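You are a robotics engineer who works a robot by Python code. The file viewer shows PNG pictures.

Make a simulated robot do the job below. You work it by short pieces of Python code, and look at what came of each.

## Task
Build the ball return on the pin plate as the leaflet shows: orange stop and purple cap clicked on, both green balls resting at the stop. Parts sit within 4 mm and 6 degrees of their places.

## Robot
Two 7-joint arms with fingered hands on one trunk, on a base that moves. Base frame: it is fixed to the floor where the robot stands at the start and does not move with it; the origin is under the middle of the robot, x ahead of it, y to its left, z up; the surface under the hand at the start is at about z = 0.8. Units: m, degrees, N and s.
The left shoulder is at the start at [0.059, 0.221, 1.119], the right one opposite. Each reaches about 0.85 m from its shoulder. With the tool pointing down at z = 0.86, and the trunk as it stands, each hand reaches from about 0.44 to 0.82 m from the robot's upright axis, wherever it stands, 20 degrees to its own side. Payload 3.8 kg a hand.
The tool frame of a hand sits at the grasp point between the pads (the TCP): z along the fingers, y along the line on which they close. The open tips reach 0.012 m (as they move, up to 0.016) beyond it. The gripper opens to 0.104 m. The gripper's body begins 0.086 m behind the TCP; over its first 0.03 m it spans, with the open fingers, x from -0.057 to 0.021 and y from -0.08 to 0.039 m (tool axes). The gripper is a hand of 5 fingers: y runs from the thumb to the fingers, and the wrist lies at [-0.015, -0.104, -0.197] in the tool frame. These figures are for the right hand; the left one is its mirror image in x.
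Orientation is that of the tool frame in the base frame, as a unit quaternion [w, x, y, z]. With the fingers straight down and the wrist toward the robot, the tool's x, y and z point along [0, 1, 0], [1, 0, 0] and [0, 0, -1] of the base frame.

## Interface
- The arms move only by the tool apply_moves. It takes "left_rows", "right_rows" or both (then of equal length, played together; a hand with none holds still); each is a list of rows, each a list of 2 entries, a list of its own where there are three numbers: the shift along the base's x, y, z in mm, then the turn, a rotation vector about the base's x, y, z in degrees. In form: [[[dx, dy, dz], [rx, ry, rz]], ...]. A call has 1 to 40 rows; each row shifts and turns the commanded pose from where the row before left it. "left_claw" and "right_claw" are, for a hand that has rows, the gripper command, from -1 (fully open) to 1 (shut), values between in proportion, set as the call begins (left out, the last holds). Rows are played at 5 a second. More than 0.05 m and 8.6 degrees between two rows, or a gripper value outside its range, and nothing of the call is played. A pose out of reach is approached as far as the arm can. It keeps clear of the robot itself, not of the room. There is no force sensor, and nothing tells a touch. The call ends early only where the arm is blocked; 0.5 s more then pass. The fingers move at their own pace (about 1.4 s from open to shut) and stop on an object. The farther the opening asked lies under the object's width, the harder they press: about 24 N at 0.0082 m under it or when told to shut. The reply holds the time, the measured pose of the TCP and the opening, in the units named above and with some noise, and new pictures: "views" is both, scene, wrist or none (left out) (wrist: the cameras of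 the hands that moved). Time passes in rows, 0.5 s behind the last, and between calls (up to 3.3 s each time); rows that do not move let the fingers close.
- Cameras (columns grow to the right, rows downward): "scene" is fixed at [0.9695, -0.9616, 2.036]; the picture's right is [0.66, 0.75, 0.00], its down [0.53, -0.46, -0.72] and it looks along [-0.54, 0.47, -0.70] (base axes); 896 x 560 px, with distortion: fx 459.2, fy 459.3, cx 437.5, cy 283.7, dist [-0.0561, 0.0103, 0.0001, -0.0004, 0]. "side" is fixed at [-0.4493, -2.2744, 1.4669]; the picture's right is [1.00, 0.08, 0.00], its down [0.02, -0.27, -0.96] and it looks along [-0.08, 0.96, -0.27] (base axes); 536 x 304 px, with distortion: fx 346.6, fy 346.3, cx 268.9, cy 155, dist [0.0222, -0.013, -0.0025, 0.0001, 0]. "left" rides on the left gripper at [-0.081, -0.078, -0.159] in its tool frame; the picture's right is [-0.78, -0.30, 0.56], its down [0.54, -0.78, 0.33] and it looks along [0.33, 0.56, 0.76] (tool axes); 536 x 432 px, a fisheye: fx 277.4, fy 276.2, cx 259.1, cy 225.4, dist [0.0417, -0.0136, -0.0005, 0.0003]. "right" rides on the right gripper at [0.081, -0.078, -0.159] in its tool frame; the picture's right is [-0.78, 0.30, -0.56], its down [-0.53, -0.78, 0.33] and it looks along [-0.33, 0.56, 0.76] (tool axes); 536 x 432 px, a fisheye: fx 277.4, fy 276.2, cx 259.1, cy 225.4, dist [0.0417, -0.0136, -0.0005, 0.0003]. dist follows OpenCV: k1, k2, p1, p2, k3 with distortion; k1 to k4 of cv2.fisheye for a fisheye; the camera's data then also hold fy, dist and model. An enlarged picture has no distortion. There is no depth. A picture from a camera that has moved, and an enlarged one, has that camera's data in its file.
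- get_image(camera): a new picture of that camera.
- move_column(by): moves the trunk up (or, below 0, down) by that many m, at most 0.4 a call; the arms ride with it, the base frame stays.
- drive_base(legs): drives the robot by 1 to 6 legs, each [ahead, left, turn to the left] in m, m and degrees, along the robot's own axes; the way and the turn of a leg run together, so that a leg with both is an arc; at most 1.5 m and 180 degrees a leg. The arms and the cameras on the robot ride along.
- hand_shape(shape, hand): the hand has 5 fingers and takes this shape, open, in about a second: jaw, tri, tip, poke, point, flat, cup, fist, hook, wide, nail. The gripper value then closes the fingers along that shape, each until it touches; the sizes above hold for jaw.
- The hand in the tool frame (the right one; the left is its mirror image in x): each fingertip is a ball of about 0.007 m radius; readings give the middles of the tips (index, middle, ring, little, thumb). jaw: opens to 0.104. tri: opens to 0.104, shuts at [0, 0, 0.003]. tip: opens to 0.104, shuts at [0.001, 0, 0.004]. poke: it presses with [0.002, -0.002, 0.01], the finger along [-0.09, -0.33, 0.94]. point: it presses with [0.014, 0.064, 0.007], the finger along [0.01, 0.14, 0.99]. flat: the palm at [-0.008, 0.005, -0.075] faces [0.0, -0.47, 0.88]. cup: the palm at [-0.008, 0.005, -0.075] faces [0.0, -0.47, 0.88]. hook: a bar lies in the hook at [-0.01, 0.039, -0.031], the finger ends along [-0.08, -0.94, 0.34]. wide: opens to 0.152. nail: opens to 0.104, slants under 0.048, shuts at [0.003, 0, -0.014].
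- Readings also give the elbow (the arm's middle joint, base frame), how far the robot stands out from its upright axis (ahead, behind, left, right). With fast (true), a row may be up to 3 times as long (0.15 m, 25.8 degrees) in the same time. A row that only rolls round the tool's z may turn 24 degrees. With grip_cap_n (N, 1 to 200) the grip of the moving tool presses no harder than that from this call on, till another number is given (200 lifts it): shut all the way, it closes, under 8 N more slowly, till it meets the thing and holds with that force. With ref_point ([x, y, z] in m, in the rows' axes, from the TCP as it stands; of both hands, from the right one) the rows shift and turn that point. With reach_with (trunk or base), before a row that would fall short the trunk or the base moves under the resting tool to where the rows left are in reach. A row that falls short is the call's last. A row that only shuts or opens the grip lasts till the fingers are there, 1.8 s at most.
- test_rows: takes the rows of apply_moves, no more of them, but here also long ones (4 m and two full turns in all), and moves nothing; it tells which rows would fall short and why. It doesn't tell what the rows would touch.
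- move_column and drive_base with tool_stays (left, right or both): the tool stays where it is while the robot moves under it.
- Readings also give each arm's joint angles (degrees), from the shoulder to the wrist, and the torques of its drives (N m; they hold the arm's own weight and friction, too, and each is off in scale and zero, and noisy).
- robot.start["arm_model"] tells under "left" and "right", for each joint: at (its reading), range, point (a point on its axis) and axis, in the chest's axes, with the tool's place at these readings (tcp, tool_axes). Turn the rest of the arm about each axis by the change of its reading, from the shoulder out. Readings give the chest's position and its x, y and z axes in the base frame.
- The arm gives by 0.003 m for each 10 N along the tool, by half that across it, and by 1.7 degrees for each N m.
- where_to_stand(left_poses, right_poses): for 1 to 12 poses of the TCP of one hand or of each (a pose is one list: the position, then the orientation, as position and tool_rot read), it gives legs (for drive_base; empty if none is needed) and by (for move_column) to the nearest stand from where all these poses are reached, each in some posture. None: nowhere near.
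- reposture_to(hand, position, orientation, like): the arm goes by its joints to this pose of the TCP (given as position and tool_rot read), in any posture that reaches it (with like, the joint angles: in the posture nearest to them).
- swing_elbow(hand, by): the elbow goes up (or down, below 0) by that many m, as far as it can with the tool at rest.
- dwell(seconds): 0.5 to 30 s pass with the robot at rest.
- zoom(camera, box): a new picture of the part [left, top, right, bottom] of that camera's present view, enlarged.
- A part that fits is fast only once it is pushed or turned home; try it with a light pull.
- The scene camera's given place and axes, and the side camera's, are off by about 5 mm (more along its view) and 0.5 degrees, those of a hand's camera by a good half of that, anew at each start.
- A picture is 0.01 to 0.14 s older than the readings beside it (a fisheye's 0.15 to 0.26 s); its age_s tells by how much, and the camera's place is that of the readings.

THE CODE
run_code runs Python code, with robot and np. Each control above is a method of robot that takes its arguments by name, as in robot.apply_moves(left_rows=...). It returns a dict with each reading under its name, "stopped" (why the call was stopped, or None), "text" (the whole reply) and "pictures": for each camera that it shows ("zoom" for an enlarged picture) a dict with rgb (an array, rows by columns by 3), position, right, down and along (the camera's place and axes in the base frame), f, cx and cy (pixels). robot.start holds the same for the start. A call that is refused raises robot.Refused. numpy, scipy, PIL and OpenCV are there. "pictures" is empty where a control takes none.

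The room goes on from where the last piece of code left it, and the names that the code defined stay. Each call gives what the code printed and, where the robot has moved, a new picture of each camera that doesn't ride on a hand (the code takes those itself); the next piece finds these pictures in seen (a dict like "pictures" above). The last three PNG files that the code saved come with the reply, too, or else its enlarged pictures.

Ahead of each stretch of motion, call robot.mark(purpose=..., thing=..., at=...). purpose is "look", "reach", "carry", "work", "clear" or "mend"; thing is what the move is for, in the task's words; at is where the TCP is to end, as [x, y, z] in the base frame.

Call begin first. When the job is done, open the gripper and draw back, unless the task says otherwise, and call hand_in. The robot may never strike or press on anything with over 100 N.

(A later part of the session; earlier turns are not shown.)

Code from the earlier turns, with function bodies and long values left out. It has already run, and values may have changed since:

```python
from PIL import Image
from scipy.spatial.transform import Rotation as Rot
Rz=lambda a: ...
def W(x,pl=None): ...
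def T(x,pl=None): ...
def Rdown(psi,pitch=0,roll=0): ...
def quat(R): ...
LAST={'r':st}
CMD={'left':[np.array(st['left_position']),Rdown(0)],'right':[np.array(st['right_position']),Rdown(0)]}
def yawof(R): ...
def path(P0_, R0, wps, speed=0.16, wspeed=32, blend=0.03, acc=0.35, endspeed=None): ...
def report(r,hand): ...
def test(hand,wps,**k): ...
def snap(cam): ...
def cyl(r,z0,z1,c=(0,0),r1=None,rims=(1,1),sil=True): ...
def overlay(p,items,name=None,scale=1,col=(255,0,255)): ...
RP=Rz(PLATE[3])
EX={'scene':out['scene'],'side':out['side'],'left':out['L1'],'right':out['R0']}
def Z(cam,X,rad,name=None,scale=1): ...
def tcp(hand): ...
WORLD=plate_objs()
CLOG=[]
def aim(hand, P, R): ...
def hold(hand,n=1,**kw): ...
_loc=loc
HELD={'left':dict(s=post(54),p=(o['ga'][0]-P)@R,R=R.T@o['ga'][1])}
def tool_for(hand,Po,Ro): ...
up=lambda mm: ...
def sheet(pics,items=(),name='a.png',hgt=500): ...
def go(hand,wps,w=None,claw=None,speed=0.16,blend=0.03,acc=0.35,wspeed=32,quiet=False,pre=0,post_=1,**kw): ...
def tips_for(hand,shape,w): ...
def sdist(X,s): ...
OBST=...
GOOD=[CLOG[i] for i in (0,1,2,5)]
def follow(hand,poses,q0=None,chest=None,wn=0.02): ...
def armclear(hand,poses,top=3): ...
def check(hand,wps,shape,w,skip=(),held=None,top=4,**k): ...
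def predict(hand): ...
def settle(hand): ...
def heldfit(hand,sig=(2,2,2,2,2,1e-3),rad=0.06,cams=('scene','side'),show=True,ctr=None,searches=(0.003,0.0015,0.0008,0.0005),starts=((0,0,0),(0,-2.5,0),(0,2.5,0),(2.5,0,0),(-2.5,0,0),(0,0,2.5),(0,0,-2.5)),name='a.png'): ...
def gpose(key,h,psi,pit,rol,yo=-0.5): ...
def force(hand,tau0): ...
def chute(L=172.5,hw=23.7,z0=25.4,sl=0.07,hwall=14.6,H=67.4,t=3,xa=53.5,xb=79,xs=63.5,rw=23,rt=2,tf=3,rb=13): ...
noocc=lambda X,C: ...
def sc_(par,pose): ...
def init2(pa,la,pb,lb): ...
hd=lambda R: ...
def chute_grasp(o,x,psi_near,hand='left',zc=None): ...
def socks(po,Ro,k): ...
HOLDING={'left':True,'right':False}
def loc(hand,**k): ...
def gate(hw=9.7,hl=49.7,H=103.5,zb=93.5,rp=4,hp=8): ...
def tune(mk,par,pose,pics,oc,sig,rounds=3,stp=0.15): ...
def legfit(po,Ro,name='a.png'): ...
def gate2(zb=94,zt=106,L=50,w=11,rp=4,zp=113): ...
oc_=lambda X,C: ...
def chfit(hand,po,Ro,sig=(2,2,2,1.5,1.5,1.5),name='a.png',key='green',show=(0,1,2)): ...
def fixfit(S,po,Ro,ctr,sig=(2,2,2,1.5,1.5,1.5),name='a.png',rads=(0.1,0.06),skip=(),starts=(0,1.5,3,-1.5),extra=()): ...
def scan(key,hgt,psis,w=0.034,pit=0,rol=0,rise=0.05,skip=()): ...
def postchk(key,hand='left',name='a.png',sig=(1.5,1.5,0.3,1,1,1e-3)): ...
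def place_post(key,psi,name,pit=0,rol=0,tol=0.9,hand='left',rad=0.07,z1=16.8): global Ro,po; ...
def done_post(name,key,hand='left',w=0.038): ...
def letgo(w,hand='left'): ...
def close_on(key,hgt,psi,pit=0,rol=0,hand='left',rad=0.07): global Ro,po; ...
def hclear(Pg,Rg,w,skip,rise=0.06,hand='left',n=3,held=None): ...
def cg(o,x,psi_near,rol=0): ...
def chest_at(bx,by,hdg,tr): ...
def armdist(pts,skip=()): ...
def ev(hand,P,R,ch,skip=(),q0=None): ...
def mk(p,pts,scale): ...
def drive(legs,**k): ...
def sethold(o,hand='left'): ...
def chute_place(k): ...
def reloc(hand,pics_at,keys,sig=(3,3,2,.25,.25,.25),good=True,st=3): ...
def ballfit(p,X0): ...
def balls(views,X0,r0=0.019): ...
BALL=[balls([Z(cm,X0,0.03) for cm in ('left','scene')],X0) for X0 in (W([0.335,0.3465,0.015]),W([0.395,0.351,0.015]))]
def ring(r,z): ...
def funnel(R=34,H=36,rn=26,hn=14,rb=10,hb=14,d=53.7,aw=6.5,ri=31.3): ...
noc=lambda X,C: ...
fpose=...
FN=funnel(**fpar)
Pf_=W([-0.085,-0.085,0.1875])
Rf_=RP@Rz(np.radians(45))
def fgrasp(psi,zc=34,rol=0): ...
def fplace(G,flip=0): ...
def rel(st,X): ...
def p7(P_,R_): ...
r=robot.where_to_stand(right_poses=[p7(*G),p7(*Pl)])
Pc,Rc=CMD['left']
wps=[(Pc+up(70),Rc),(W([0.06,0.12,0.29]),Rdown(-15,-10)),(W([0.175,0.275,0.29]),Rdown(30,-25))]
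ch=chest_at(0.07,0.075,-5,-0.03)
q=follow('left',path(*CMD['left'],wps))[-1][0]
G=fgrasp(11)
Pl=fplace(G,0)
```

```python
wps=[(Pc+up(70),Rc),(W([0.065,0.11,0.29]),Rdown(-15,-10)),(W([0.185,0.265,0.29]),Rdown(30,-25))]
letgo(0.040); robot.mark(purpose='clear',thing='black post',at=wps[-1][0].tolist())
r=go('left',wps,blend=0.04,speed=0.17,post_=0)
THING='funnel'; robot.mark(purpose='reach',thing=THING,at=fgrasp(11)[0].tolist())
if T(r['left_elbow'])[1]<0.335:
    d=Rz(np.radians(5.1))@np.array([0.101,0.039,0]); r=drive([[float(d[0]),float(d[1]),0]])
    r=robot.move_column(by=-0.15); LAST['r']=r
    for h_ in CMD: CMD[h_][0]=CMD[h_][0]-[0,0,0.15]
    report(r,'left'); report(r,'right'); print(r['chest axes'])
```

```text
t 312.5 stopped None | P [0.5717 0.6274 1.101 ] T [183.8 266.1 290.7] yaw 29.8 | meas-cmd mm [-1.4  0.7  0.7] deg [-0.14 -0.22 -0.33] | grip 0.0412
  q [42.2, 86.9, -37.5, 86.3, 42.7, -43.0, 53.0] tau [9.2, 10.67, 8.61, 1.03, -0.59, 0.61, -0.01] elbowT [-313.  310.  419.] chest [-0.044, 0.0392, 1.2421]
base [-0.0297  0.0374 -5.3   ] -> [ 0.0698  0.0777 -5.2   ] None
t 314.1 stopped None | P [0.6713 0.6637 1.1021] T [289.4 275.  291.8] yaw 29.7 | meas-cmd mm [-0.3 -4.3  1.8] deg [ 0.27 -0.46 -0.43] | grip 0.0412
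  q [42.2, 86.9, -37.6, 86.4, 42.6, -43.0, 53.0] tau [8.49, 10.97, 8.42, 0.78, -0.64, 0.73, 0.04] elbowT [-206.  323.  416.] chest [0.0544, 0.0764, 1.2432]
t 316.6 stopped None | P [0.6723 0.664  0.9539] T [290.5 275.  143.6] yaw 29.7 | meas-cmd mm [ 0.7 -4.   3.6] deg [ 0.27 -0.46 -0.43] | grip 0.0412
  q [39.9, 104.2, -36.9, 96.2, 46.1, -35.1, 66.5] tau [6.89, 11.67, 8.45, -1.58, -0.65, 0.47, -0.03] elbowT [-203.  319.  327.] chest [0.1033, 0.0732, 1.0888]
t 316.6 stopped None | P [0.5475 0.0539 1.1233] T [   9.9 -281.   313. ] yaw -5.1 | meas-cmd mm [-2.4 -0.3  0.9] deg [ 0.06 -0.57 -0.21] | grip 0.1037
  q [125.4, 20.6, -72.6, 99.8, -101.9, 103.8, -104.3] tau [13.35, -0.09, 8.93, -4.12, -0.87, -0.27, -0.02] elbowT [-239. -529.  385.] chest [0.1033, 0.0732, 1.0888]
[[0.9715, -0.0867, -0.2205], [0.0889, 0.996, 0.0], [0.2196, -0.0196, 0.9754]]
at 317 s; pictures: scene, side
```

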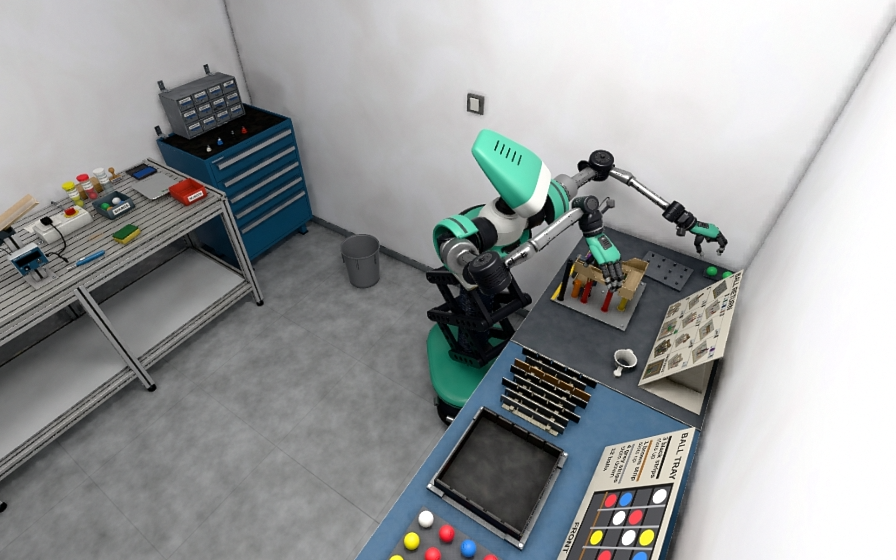

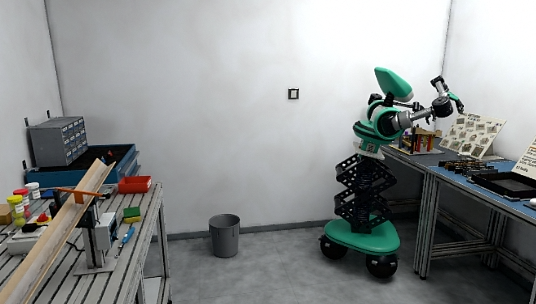

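```python
snap('left'); snap('right'); EX['right']=np.zeros(6); EX['left']=np.zeros(6)
CLOG[:]=[c_ for c_ in CLOG if c_[0]!='right']
Pr,Rr=_loc('right',sig=(4,4,3,.4,.4,.4),searches=(0.005,0.003,0.0015,0.0008,0.0005)); GOOD.append(CLOG[-1])
Pc,Rc=CMD['right']
for psi,fl in ((11,0),(60,0),(80,0)):
    G=fgrasp(psi); Pl=fplace(G,fl)
    wps=[(G[0]+up(90)+RP@[-0.03,0,0],G[1]),G]
    print('psi',psi); check('right',wps,'tri',0.092,blend=0.04,top=4)
    wps2=wps+[(G[0]+up(90)+RP@[-0.03,0,0],G[1]),(W([0.02,-0.18,0.27]),Rdown(psi-20)),(Pl[0]+up(40),Pl[1]),Pl]
    test('right',wps2,speed=0.2,blend=0.03); armclear('right',path(*CMD['right'],wps2))
```

```text
loc right T [  13.33 -283.46  313.54] true-cmd [ 1.49 -1.83  1.4 ] [ 0.3  -0.07 -0.18] true-read [ 3.93 -1.52  0.5 ] step [ 3.52 -0.72 -1.71] [0.17 0.43 0.08] 4 tiles
psi 11
clear: hand-FUN 7.0 @1.00 [0, -53, 2]; hand-leaflet 19.7 @1.00 [-4, 62, -9]; hand-table 25.9 @1.00 [-9, 53, 4]; hand-CY 63.9 @1.00 [85, -85, -172]
arm: [(129, 'CR'), (129, 'CY'), (154, 'FUN')] end q [ 107.   11. -103.   76. -115.   56. -120.] elbowT [-190. -493.  285.] max err 0.0000 min margin 16
13 rows: every row is in reach
24 rows: every row is in reach
arm: [(129, 'CY'), (131, 'CR'), (170, 'FUN')] end q [150. -14. -91.  92. -73.  99. -54.] elbowT [-244. -339.  474.] max err 0.0000 min margin 9
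psi 60
clear: hand-FUN 7.0 @1.00 [0, -53, 2]; hand-table 25.9 @1.00 [-9, 53, 4]; hand-leaflet 26.4 @1.00 [-14, 62, -9]; hand-plate 86.3 @0.93 [14, 58, -10]
arm: [(149, 'table'), (156, 'FUN'), (173, 'leaflet')] end q [  93.   11.  -80.   60.  -90.   57. -171.] elbowT [-194. -494.  224.] max err 0.1251 min margin 1
16 rows: right hand would fall short: row 11, 12, 13, 14, 15 (row 11: joint 7 at its end (1 is at the shoulder); short by 0.021 m and 5.0 degrees; another posture of the arm reaches the last pose; with reach_with the robot looks for a place from which the rows are in reach)
28 rows: right hand would fall short: row 11, 12, 13, 14 (row 11: joint 7 at its end (1 is at the shoulder); short by 0.021 m and 6.0 degrees; another posture of the arm reaches the last pose; with reach_with the robot looks for a place from which the rows are in reach)
arm: [(155, 'table'), (171, 'FUN'), (178, 'K2')] end q [136.   2. -84. 110. -93.  83. -91.] elbowT [-221. -434.  435.] max err 0.1167 min margin 1
psi 80
clear: hand-FUN 7.0 @1.00 [0, -53, 2]; hand-table 25.9 @1.00 [-9, 53, 4]; hand-leaflet 39.6 @1.00 [-14, 62, -9]; hand-plate 73.4 @1.00 [14, 58, -10]
arm: [(127, 'leaflet'), (153, 'table'), (160, 'FUN')] end q [  94.   -9.  -62.   19.  -88.   73. -171.] elbowT [-164. -397.  240.] max err 0.3033 min margin 1
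19 rows: right hand would fall short: row 11, 12, 13, 14, 15, 16, 17, 18 (row 11: joint 7 at its end (1 is at the shoulder); short by 0.013 m and 5.0 degrees; another posture of the arm reaches the last pose; with reach_with the robot looks for a place from which the rows are in reach)
31 rows: right hand would fall short: row 11, 12, 13, 14, 15, 16, 17 (row 11: joint 7 at its end (1 is at the shoulder); short by 0.012 m and 4.0 degrees; another posture of the arm reaches the last pose; with reach_with the robot looks for a place from which the rows are in reach)
arm: [(143, 'leaflet'), (153, 'table'), (173, 'FUN')] end q [ 128.    7.  -80.  113.  -96.   76. -112.] elbowT [-210. -466.  399.] max err 0.2708 min margin 1
at 317 s; pictures: scene, side, 1649_zoom.png, 1650_zoom.png, 1651_zoom.png
```

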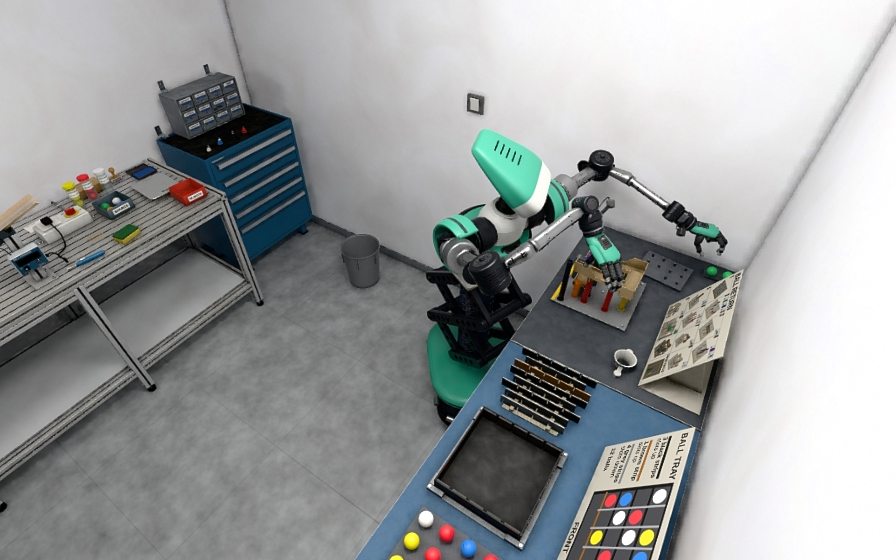

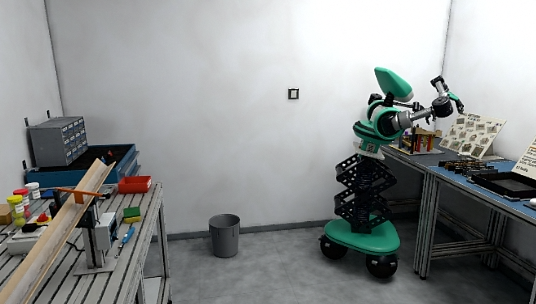

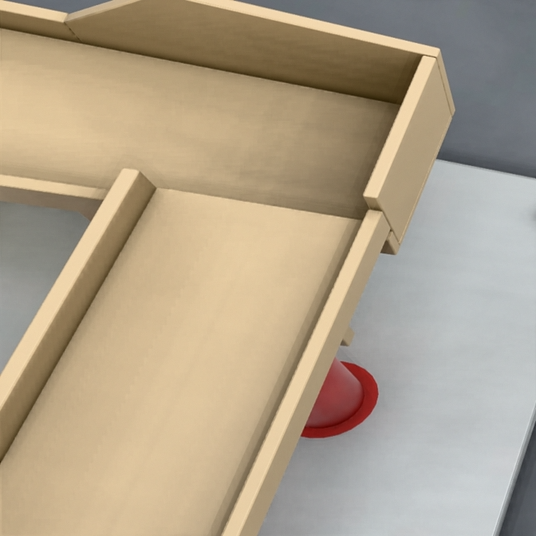

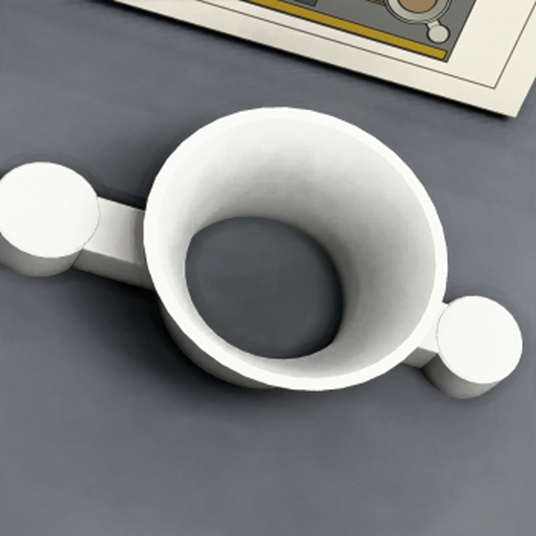

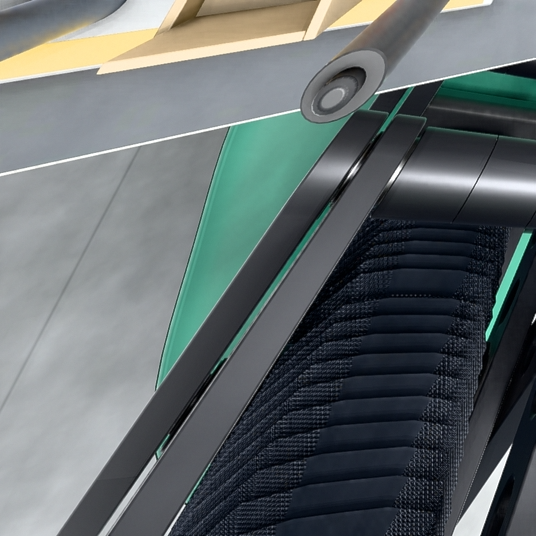

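```python
G=fgrasp(11); ag=aim('right',*G)
robot.mark(purpose='reach',thing=THING,at=ag[0].tolist())
r=robot.hand_shape(shape='tri',hand='right'); LAST['r']=r
wps=[(ag[0]+up(95)+RP@[-0.025,0,0],ag[1]),(ag[0]+up(14),ag[1])]
r=go('right',wps,w=0.090,blend=0.04,speed=0.16,post_=0); settle('right'); print(LAST['r']['right_fingertips'])
c=WORLD['FUN']['p']+up(20)
P,R=reloc('right',[(c,0.08)],['FUN'])
print('funnel rim centre in tool',((WORLD['FUN']['p']+up(36)-P)@R*1000).round(1))
pics=[Z('right',c+up(15),0.09),Z('scene',c+up(20),0.08),Z('side',c+up(20),0.08)]
tips=[(([cyl(7,-0.05,0,rims=(0,1),sil=False)]),P+R@np.array(t),np.array([p_['right'],p_['down'],p_['along']]).T) for t in np.array(LAST['r']['right_fingertips'])[[0,1,4]] for p_ in pics[:1]]
ims=[]
for p_ in pics:
    it=[(FN,WORLD['FUN']['p'],WORLD['FUN']['R'])]+[([cyl(7,-0.05,0,rims=(0,1),sil=False)],P+R@np.array(t),np.array([p_['right'],p_['down'],p_['along']]).T) for t in np.array(LAST['r']['right_fingertips'])[[0,1,4]]]
    ims.append(overlay(p_,it,None,900/p_['rgb'].shape[1]))
for n_,im in zip(('a.png','b.png','c.png'),ims): Image.fromarray(im).save(n_)
```

```text
t 320.6 stopped None | P [0.7029 0.093  0.8478] T [ 170.1 -284.    37.5] yaw 11.1 | meas-cmd mm [ 0.6  0.1 -2.3] deg [ 0.3  -0.07 -0.05] | grip 0.0903
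  q [99.9, 12.2, -92.0, 76.6, -122.1, 63.6, -123.9] tau [18.1, -0.34, 10.22, 0.64, -0.71, -0.33, -0.06] elbowT [-194. -499.  254.] chest [0.1039, 0.0727, 1.0881]
[[0.0082, 0.0519, 0.0038], [-0.0088, 0.0524, 0.0044], [-0.0255, -0.0082, -0.0558], [-0.0365, -0.0077, -0.0625], [0.0003, -0.0525, 0.0025]]
90 [-1.3 -0.5  1.6]; 48 [ 1.9  0.  -0.5]; 231 [-4.9  0.   2. ]; 65 [-1.1  2.  -0.2]; 87 [-1.5 -3.1  0.4]; 43 [ 2.7  2.1 -0.9]; 60 [-3.2  2.9 -0. ]; 46 [ 2.3 -3.3  0.8]; 81 [-2.9 -3.2  0.9]; 
T [ 168.84 -285.23   40.24] true-cmd [-0.32 -1.39  0.44] [ 0.21 -0.07 -0.03] true-read [-0.95 -1.52  2.5 ]
funnel rim centre in tool [-0.8 -0.3 14. ]
at 321 s; pictures: scene, side, a.png, b.png, c.png
```

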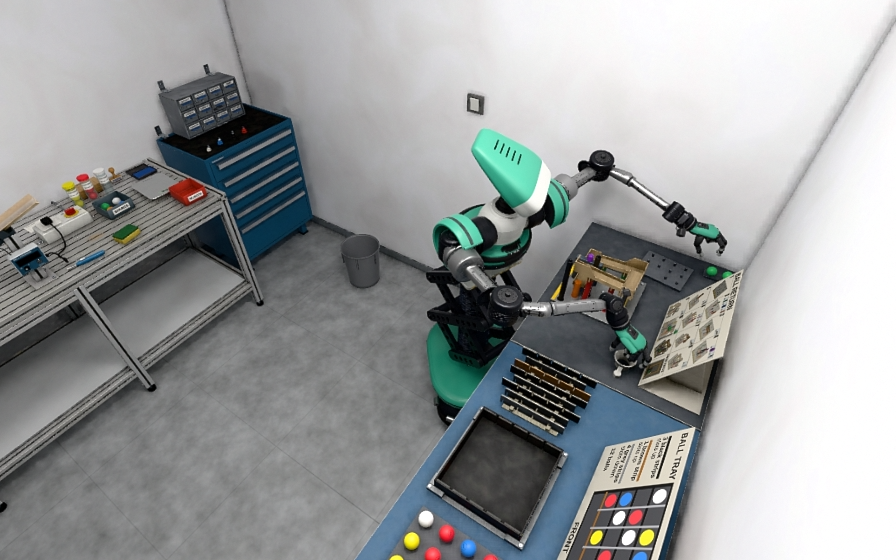

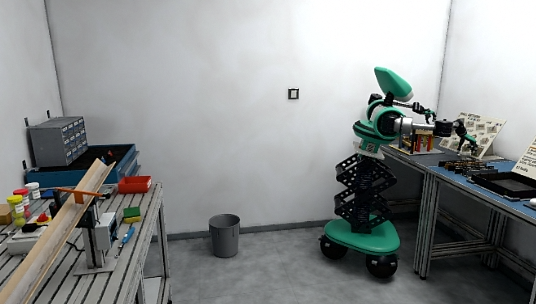

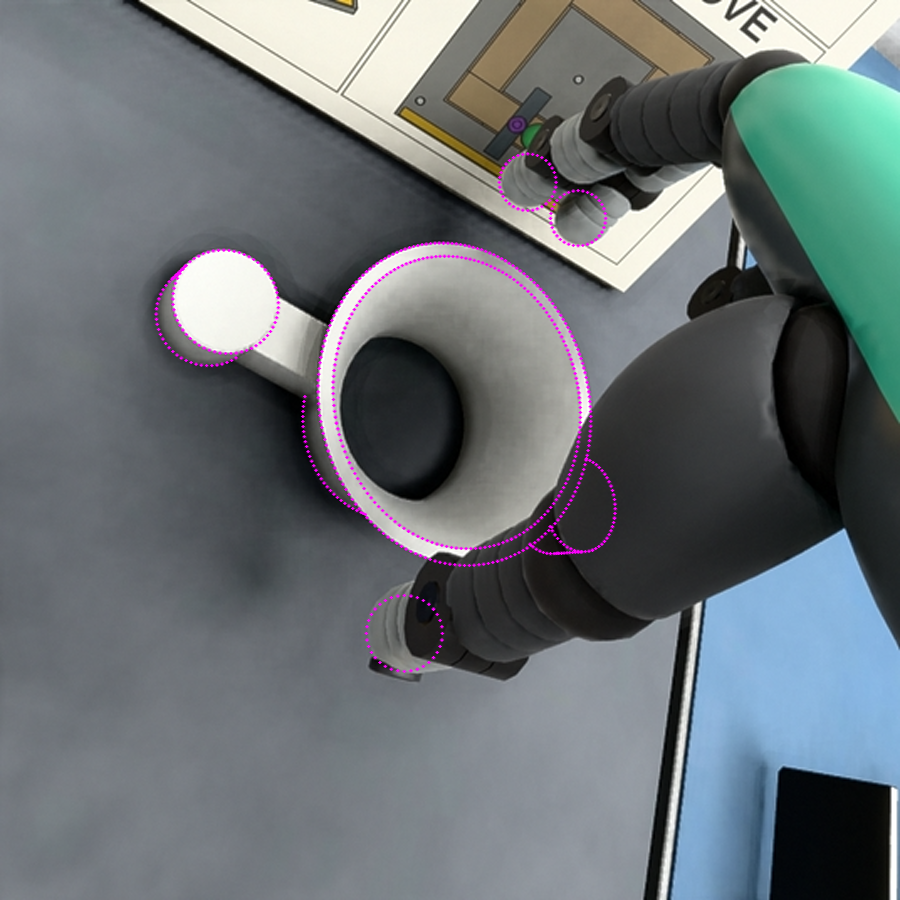

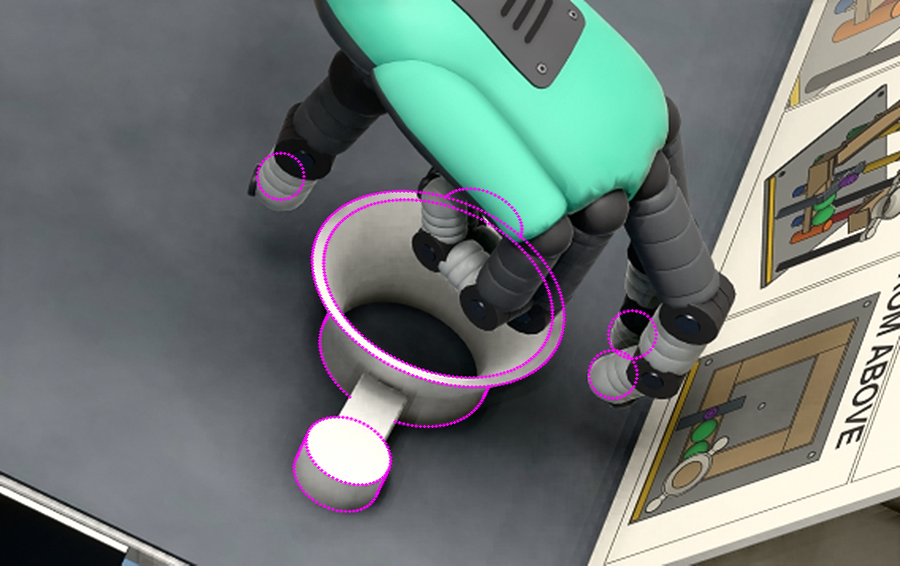

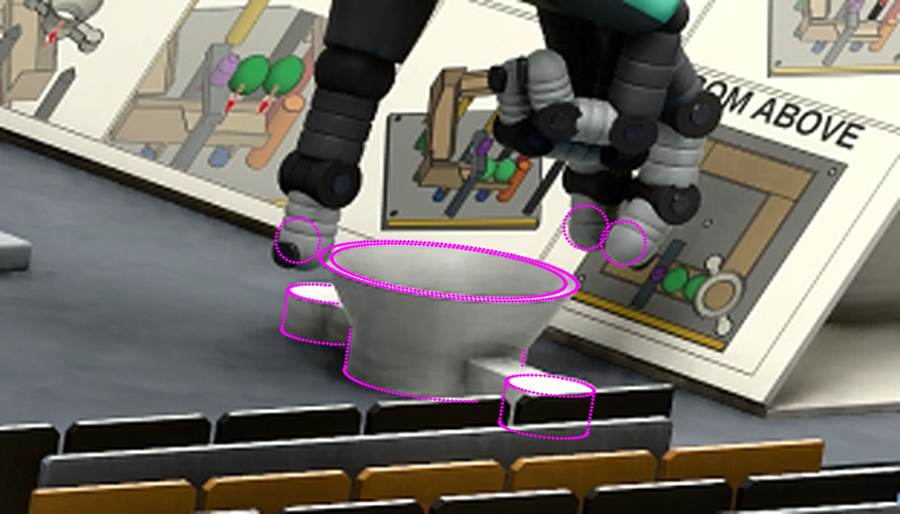

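```python
import inspect
print(list(WORLD.keys()))
F=WORLD['FUN']
pics=[Z('right',F['p']+up(20),0.09),Z('scene',F['p']+up(20),0.16),Z('side',F['p']+up(20),0.12)]
sheet(pics,[(F['s'],F['p'],F['R'])],'a.png')
```

```text
['d_y1', 'd_y2', 'd_r1', 'd_r2', 'd_k1', 'd_o', 'd_b1', 'd_b2', 'd_g1', 'd_g2', 'd_k2', 'G1', 'G2', 'B1', 'B2', 'STOP', 'CB', 'GATE', 'CAP', 'CG', 'R2', 'R1', 'Y1', 'Y2', 'CY', 'CR', 'K2', 'K1', 'FUN']
at 321 s; pictures: a.png
```

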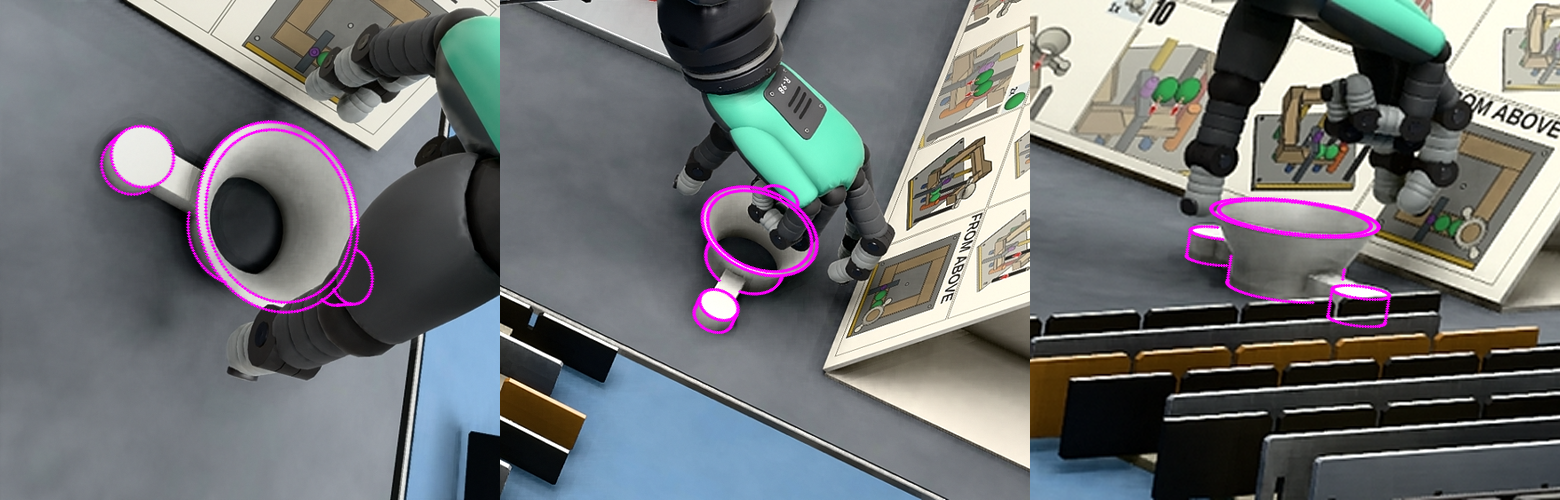

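```python
G=fgrasp(11); Pa,Ra=aim('right',*G)
print((T(G[0])*1000).round(1))
ok=check('right',[(Pa,Ra)],'tri',0.090,speed=0.06,blend=0.002)
if ok:
    robot.mark(purpose='reach',thing='funnel',at=Pa.tolist())
    go('right',[(Pa,Ra)],speed=0.06,blend=0.002,acc=0.25,post_=0)
    P,R=predict('right')
    print('rim centre in tool',((F['p']+up(36)-P)@R*1000).round(1))
    pics=[Z('right',F['p']+up(20),0.09),Z('scene',F['p']+up(20),0.1),Z('side',F['p']+up(20),0.08)]
    sheet(pics,[(F['s'],F['p'],F['R'])],'a.png')
    print({k:v for k,v in LAST['r'].items() if 'right' in k})
```

```text
[ 170.5 -286.1   27.2]
clear: hand-FUN 5.5 @1.00 [0, -52, 2]; hand-leaflet 19.5 @1.00 [-4, 62, -9]; hand-table 25.4 @1.00 [-9, 52, 4]; hand-CY 62.2 @1.00 [85, -85, -172]
arm: [(126, 'CR'), (126, 'CY'), (154, 'FUN')] end q [ 103.   11.  -98.   75. -119.   60. -122.] elbowT [-189. -495.  266.] max err 0.0000 min margin 34
2 rows: every row is in reach
t 322.2 stopped None | P [0.7033 0.0926 0.8361] T [ 170.4 -284.5   25.8] yaw 11.1 | meas-cmd mm [-0.8  0.2 -0.9] deg [ 0.21 -0.07  0.09] | grip 0.0903
  q [98.8, 11.9, -92.7, 75.7, -123.0, 62.3, -123.6] tau [18.19, -1.05, 10.59, 0.31, -0.72, -0.4, -0.08] elbowT [-193. -498.  249.] chest [0.104, 0.0728, 1.0881]
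rim centre in tool [ 0.1 -2.5  1.1]
{'right_position': [0.7033, 0.0926, 0.8361], 'right_tool_rot': [0.0, 0.635, 0.772, 0.0], 'right_grip_width': 0.0903, 'right_shape': 'tri', 'right_fingertips': [[0.0082, 0.0519, 0.0038], [-0.0088, 0.0524, 0.0044], [-0.0255, -0.0082, -0.0558], [-0.0365, -0.0077, -0.0625], [0.0003, -0.0525, 0.0025]], 'right_joint angles': [98.8, 11.9, -92.7, 75.7, -123.0, 62.3, -123.6], 'right_joint torques': [18.19, -1.05, 10.59, 0.31, -0.72, -0.4, -0.08], 'right_elbow': [0.409, -0.2085, 1.0597], "right joints allow a turn about the tool's z of": [70.0, -30.0]}
at 322 s; pictures: scene, side, a.png
```

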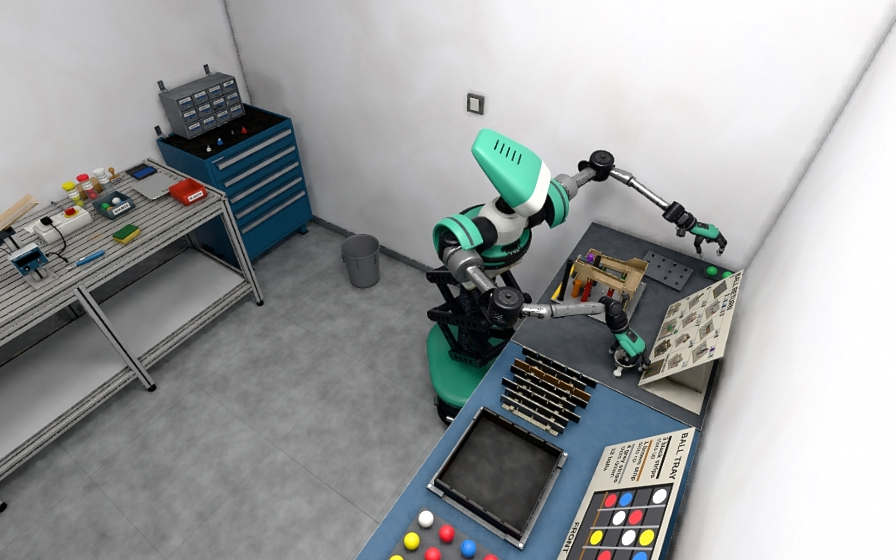

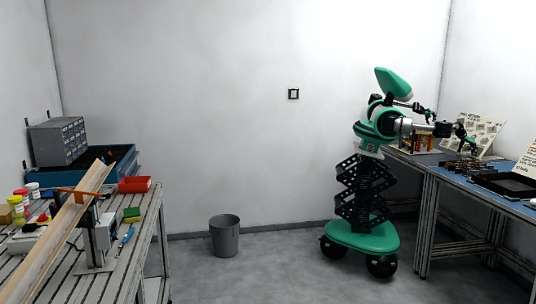

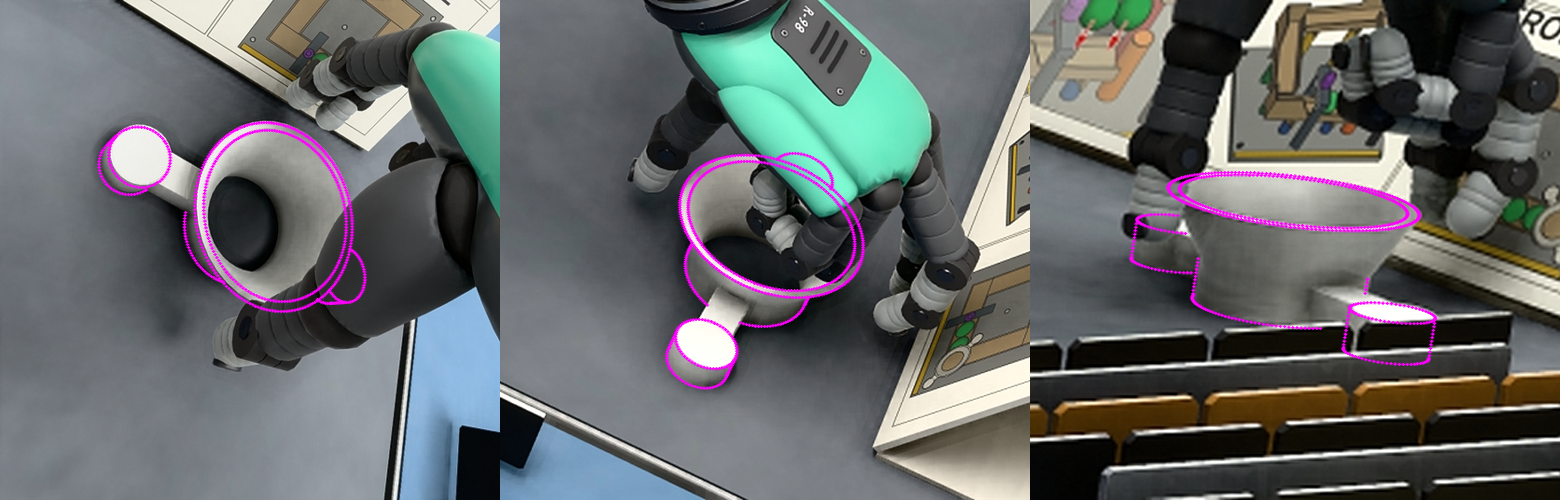

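```python
print(np.round(np.array(tips_for('right','tri',0.070))*1000,1))
robot.mark(purpose='reach',thing='funnel',at=CMD['right'][0].tolist())
r=hold('right',1,claw=1,grip_cap_n=14)
print(r['right_fingertips'],r['right_grip_width'])
P,R=predict('right')
pics=[Z('right',F['p']+up(20),0.09),Z('scene',F['p']+up(20),0.1),Z('side',F['p']+up(20),0.08)]
sheet(pics,[(F['s'],F['p'],F['R'])],'a.png')
```

```text
[[  8.7  42.    3.5]
 [ -9.   42.    4. ]
 [-25.   -7.  -56. ]
 [-36.   -8.  -62. ]
 [ -0.  -42.    2.5]]
t 323.7 stopped None | P [0.7034 0.0925 0.8363] T [ 170.5 -284.6   26. ] yaw 11.1 | meas-cmd mm [-0.7  0.1 -0.7] deg [ 0.37 -0.06  0.09] | grip 0.0652
  q [98.8, 11.9, -92.7, 75.8, -123.0, 62.3, -123.6] tau [17.34, -0.93, 10.44, -0.03, -0.63, -0.35, -0.02] elbowT [-193. -498.  249.] chest [0.104, 0.0728, 1.0881]
[[0.0092, 0.0382, 0.0037], [-0.0088, 0.0373, 0.0037], [-0.025, -0.0071, -0.0572], [-0.0357, -0.0074, -0.0632], [0.0, -0.0425, 0.0031]] 0.0652
at 324 s; pictures: scene, side, a.png
```

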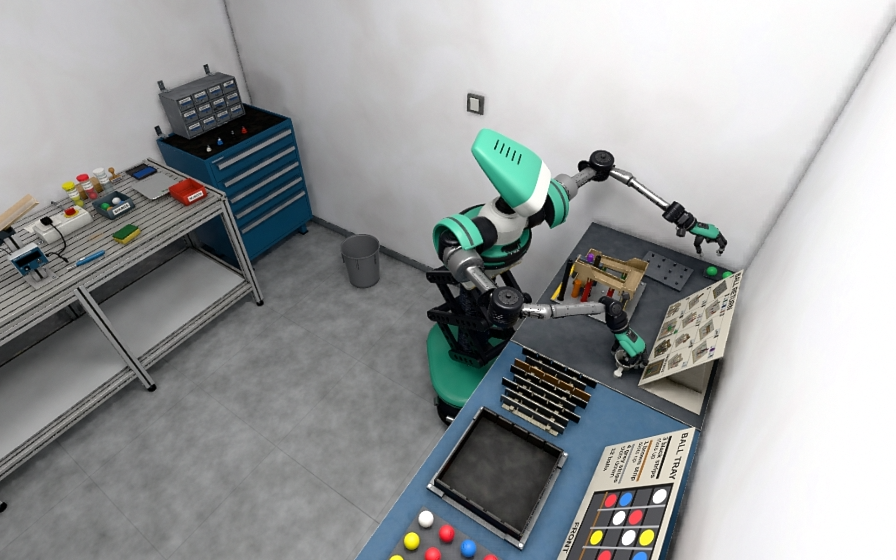

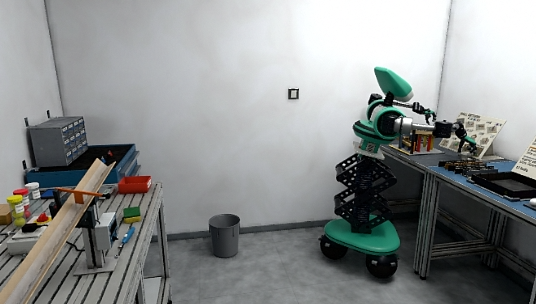

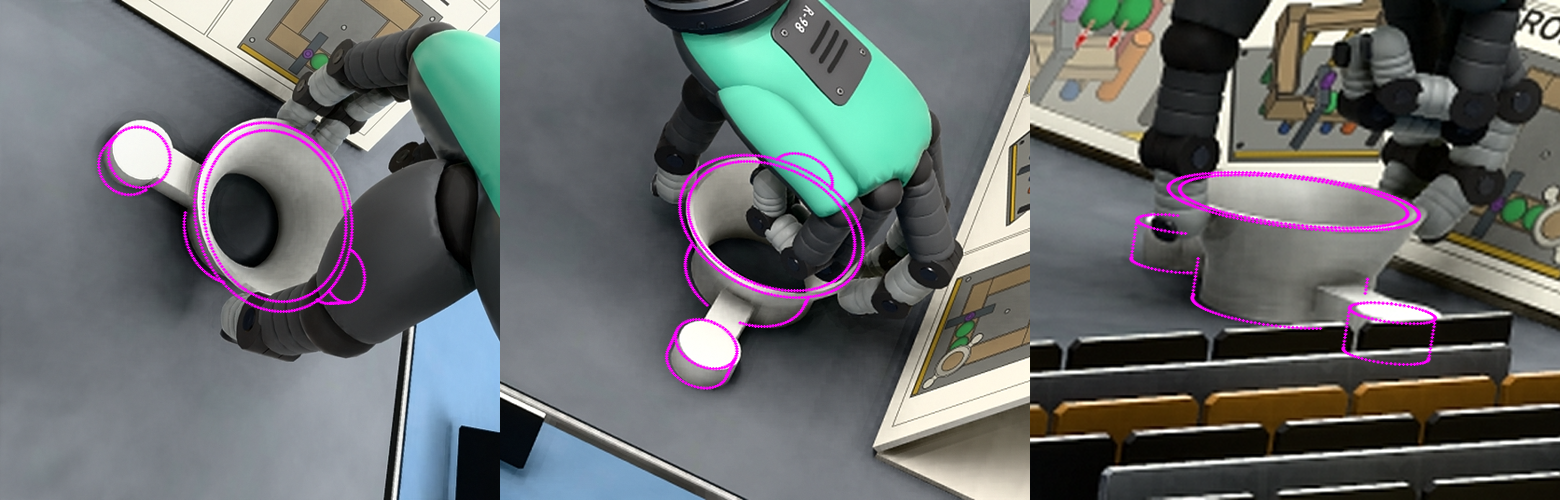

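```python
FN=F['s']
o=fixfit(FN,F['p'],F['R'],F['p']+up(18),skip=('FUN',),rads=(0.08,0.07),starts=(0,1.5,-1.5))
print((T(o[0])*1000).round(2),np.degrees(Rot.from_matrix(o[1]@F['R'].T).as_rotvec()).round(2))
Fo=WORLD.pop('FUN')
P,R=tcp('right')
HELD['right']=dict(s=FN,p=(o[0]-P)@R,R=R.T@o[1]); HOLDING['right']=True
print(HELD['right']['p']*1000)
po,Ro=heldfit('right',sig=(2,2,2,2,2,2),rad=0.08,name='b.png',starts=((0,0,0),(0,2,0),(0,-2,0)))
print((T(po)*1000).round(2))
```

```text
0 [ 170.85 -286.18   -9.33] 418/648
1.5 [ 170.85 -286.21   -9.32] 418/648
-1.5 [ 170.9  -286.02   -9.56] 399/642
c T [ 170.85 -286.19   -9.32] d [0.   0.02 0.  ] [ 0.02  0.01 -0.01] sd [0.08 0.12 0.09] [0.12 0.14 0.11] {'scene0': '253/278', 'side1': '155/328'}
[ 170.85 -286.19   -9.32] [-0.01  0.09 -0.74]
[ 0.108  -0.1614 36.6889]
held T [ 170.77 -286.02   -9.37] d [ 0.   -0.   -0.01] [-0. -0. -0.] sd [0.07 0.08 0.06] [0.1  0.12 0.07] {'right': '204/235', 'scene': '260/277', 'side': '107/324'}
held in tool [ 0.27 -0.26 36.74] tilt(T) [-0.02 -0.07] yawT 85.16 score 572/903
[ 170.77 -286.02   -9.37]
at 324 s; pictures: a.png, b.png
```

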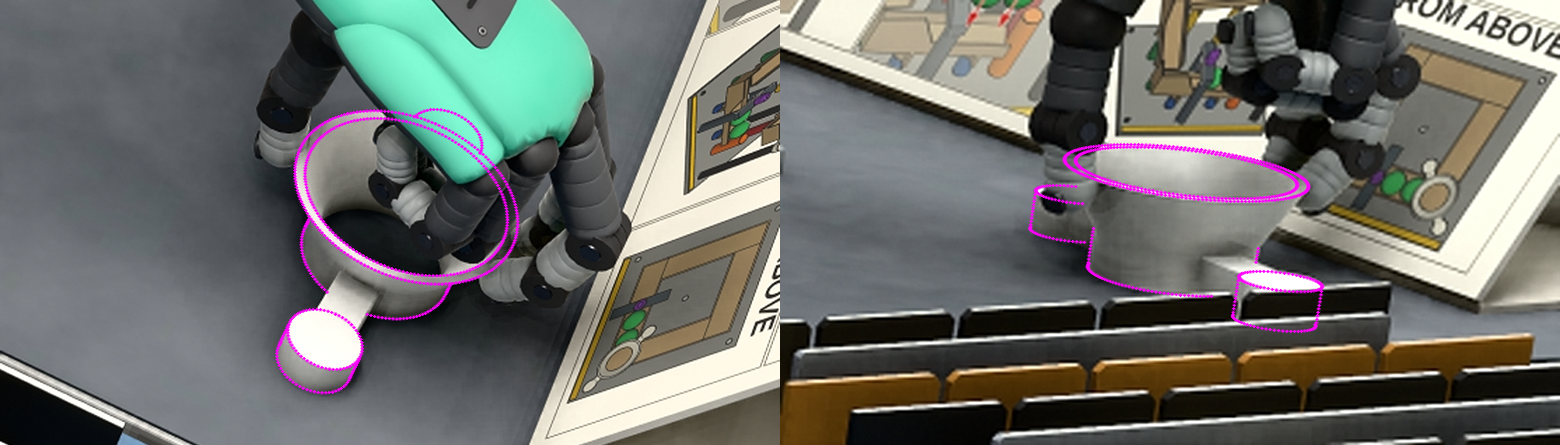

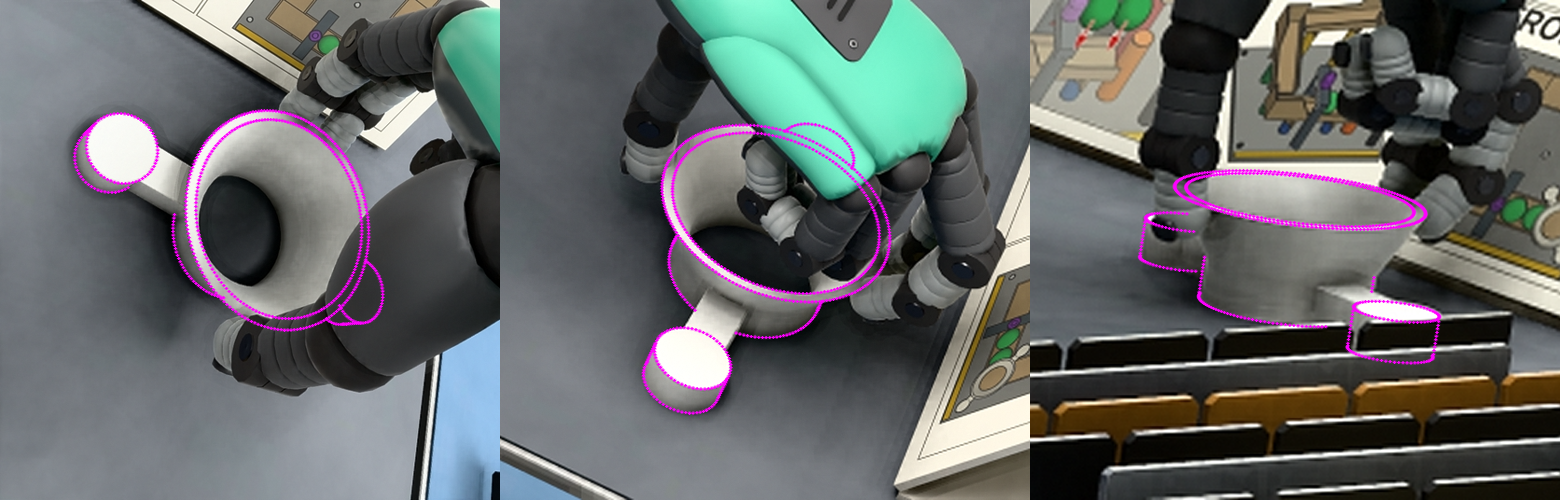

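```python
for k in ['K1','K2']:
    o_=WORLD[k]; print(k,(T(o_['p'])*1000).round(1),[ (s.V.min(0)*1000).round(1).tolist()+(s.V.max(0)*1000).round(1).tolist() for s in o_['s']])
    o=fixfit(o_['s'],o_['p'],o_['R'],o_['p']+up(110),sig=(1,1,1,1,1,1e-3),skip=(k,),rads=(0.11,0.11),starts=(0,),name='a.png' if k=='K1' else 'b.png')
    print('  top',(T(o[0]+o[1]@[0,0,0.19])*1000).round(1))
Pp,Rp=tool_for('right',Pf_,Rf_); print((T(Pp)*1000).round(1),yawof(Rp))
P,R=tcp('right')
Pc,Rc=CMD['right']
u_=RP[:,0]
wps=[(Pc+up(30),Rc),(Pc+up(100)-0.03*u_,Rc),(W([0.02,-0.18,0.27]),Rdown(-9)),aim('right',Pp+up(45),Rp),aim('right',Pp+up(24),Rp)]
check('right',wps,'tri',0.066,held=HELD['right'],blend=0.04,top=6)
```

```text
K1 [-47.  -47.    0.3] [[-10.0, -10.0, 0.0, 10.0, 10.0, 186.7], [-5.0, -5.0, 186.7, 5.0, 5.0, 195.2], [-5.0, -5.0, 195.2, 5.0, 5.0, 197.0]]
0 [-47.81 -47.42   0.07] 181/347
c T [-47.79 -47.54  -0.17] d [ 0.05 -0.11 -0.24] [-0.1  -0.04  0.  ] sd [0.12 0.29 0.37] [0.18 0.08 0.  ] {'scene0': '90/172', 'side1': '77/95'}
  top [-47.4 -46.1 189.8]
K2 [-123.1 -122.9    0.1] [[-10.0, -10.0, 0.0, 10.0, 10.0, 186.7], [-5.0, -5.0, 186.7, 5.0, 5.0, 195.2], [-5.0, -5.0, 195.2, 5.0, 5.0, 197.0]]
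0 [-122.67 -123.81    0.89] 304/659
c T [-122.6  -124.1     1.08] d [ 0.14 -0.25  0.19] [-0.08 -0.04  0.  ] sd [0.13 0.21 0.19] [0.09 0.06 0.  ] {'scene0': '178/330', 'side1': '90/257'}
  top [-122.3 -123.7  191.1]
[-85.  -85.4 224.2] -29.163971477921248
clear: part-table -0.1 @0.00 [62, 9, 37]; part-K1 14.8 @1.00 [43, 5, 37]; part-K2 15.4 @1.00 [-62, 8, 37]; hand-table 25.4 @0.00 [-9, 40, 4]; hand-leaflet 27.9 @0.00 [-4, 52, -9]; part-CR 28.4 @1.00 [9, 22, 37]
arm: [(127, 'CR'), (127, 'CY'), (173, 'R1')] end q [152. -14. -90.  90. -72. 101. -57.] elbowT [-251. -338.  480.] max err 0.0000 min margin 9
18 rows: every row is in reach
at 324 s; pictures: scene, side, a.png, b.png
```

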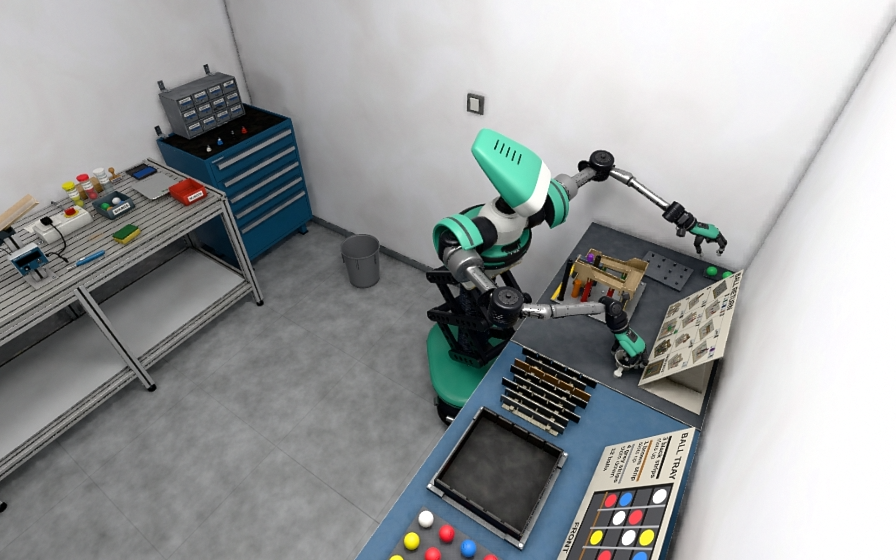

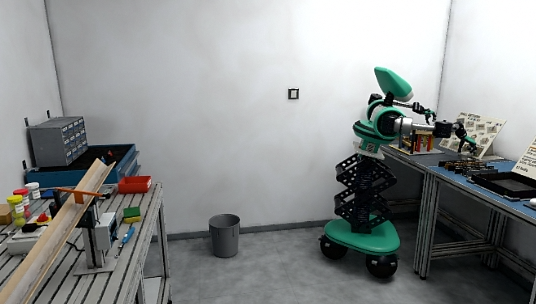

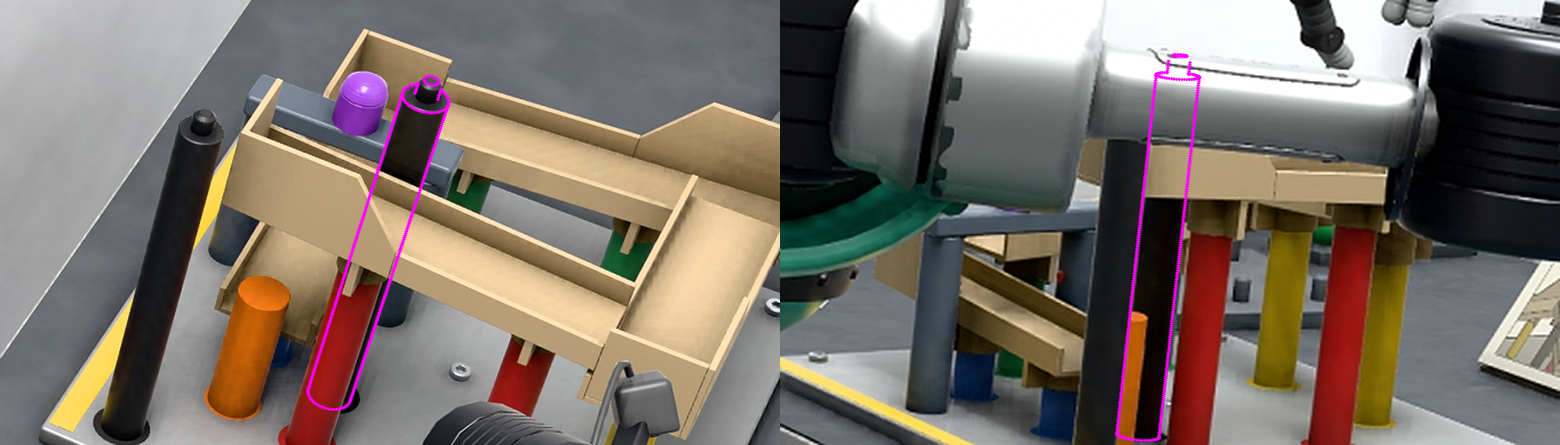

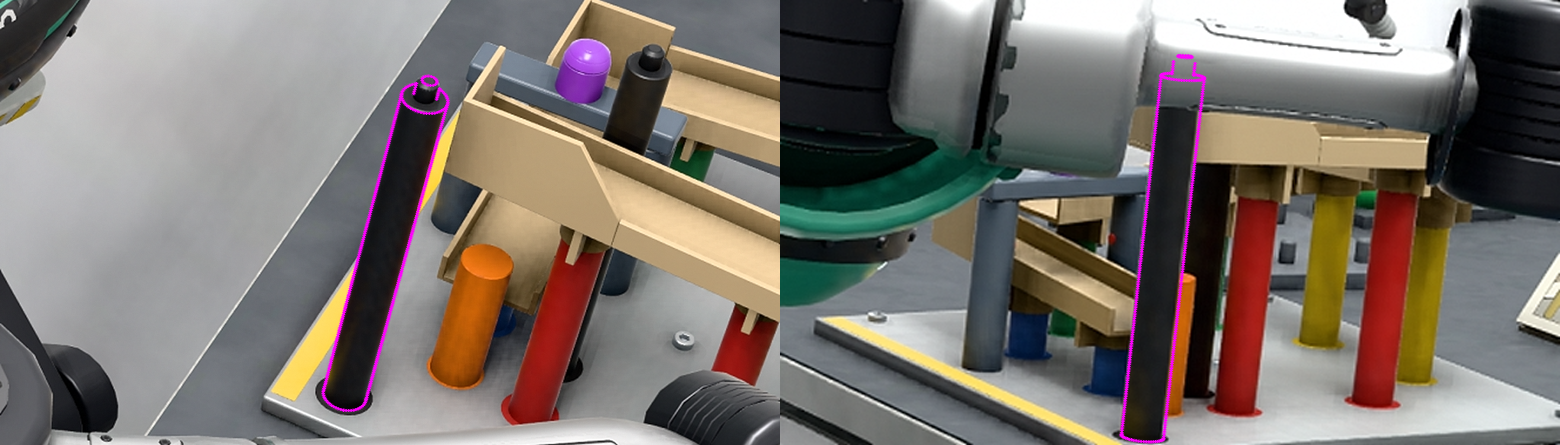

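```python
robot.mark(purpose='carry',thing='funnel',at=Pp.tolist())
go('right',wps,blend=0.04,post_=0)
P,R=predict('right'); h=HELD['right']; po,Ro=P+R@h['p'],R@h['R']
print((T(po)*1000).round(1))
pics=[Z('right',po+up(5),0.11),Z('scene',po+up(5),0.11),Z('side',po+up(5),0.11)]
sheet(pics,[(FN,po,Ro)]+[(WORLD[k]['s'],WORLD[k]['p'],WORLD[k]['R']) for k in ('K1','K2')],'a.png')
```

```text
t 327.7 stopped None | P [0.4054 0.2184 1.058 ] T [-84.  -84.9 247.7] yaw -29.1 | meas-cmd mm [ 0.5 -0.7 -0.1] deg [ 0.08 -0.49  0.06] | grip 0.0618
  q [153.8, -13.4, -90.2, 90.4, -71.1, 99.9, -57.1] tau [7.65, 7.38, 6.0, -8.41, -0.85, 0.31, -0.17] elbowT [-257. -337.  484.] chest [0.1048, 0.0724, 1.0879]
[-83.3 -86.1 212.4]
at 328 s; pictures: scene, side, a.png
```

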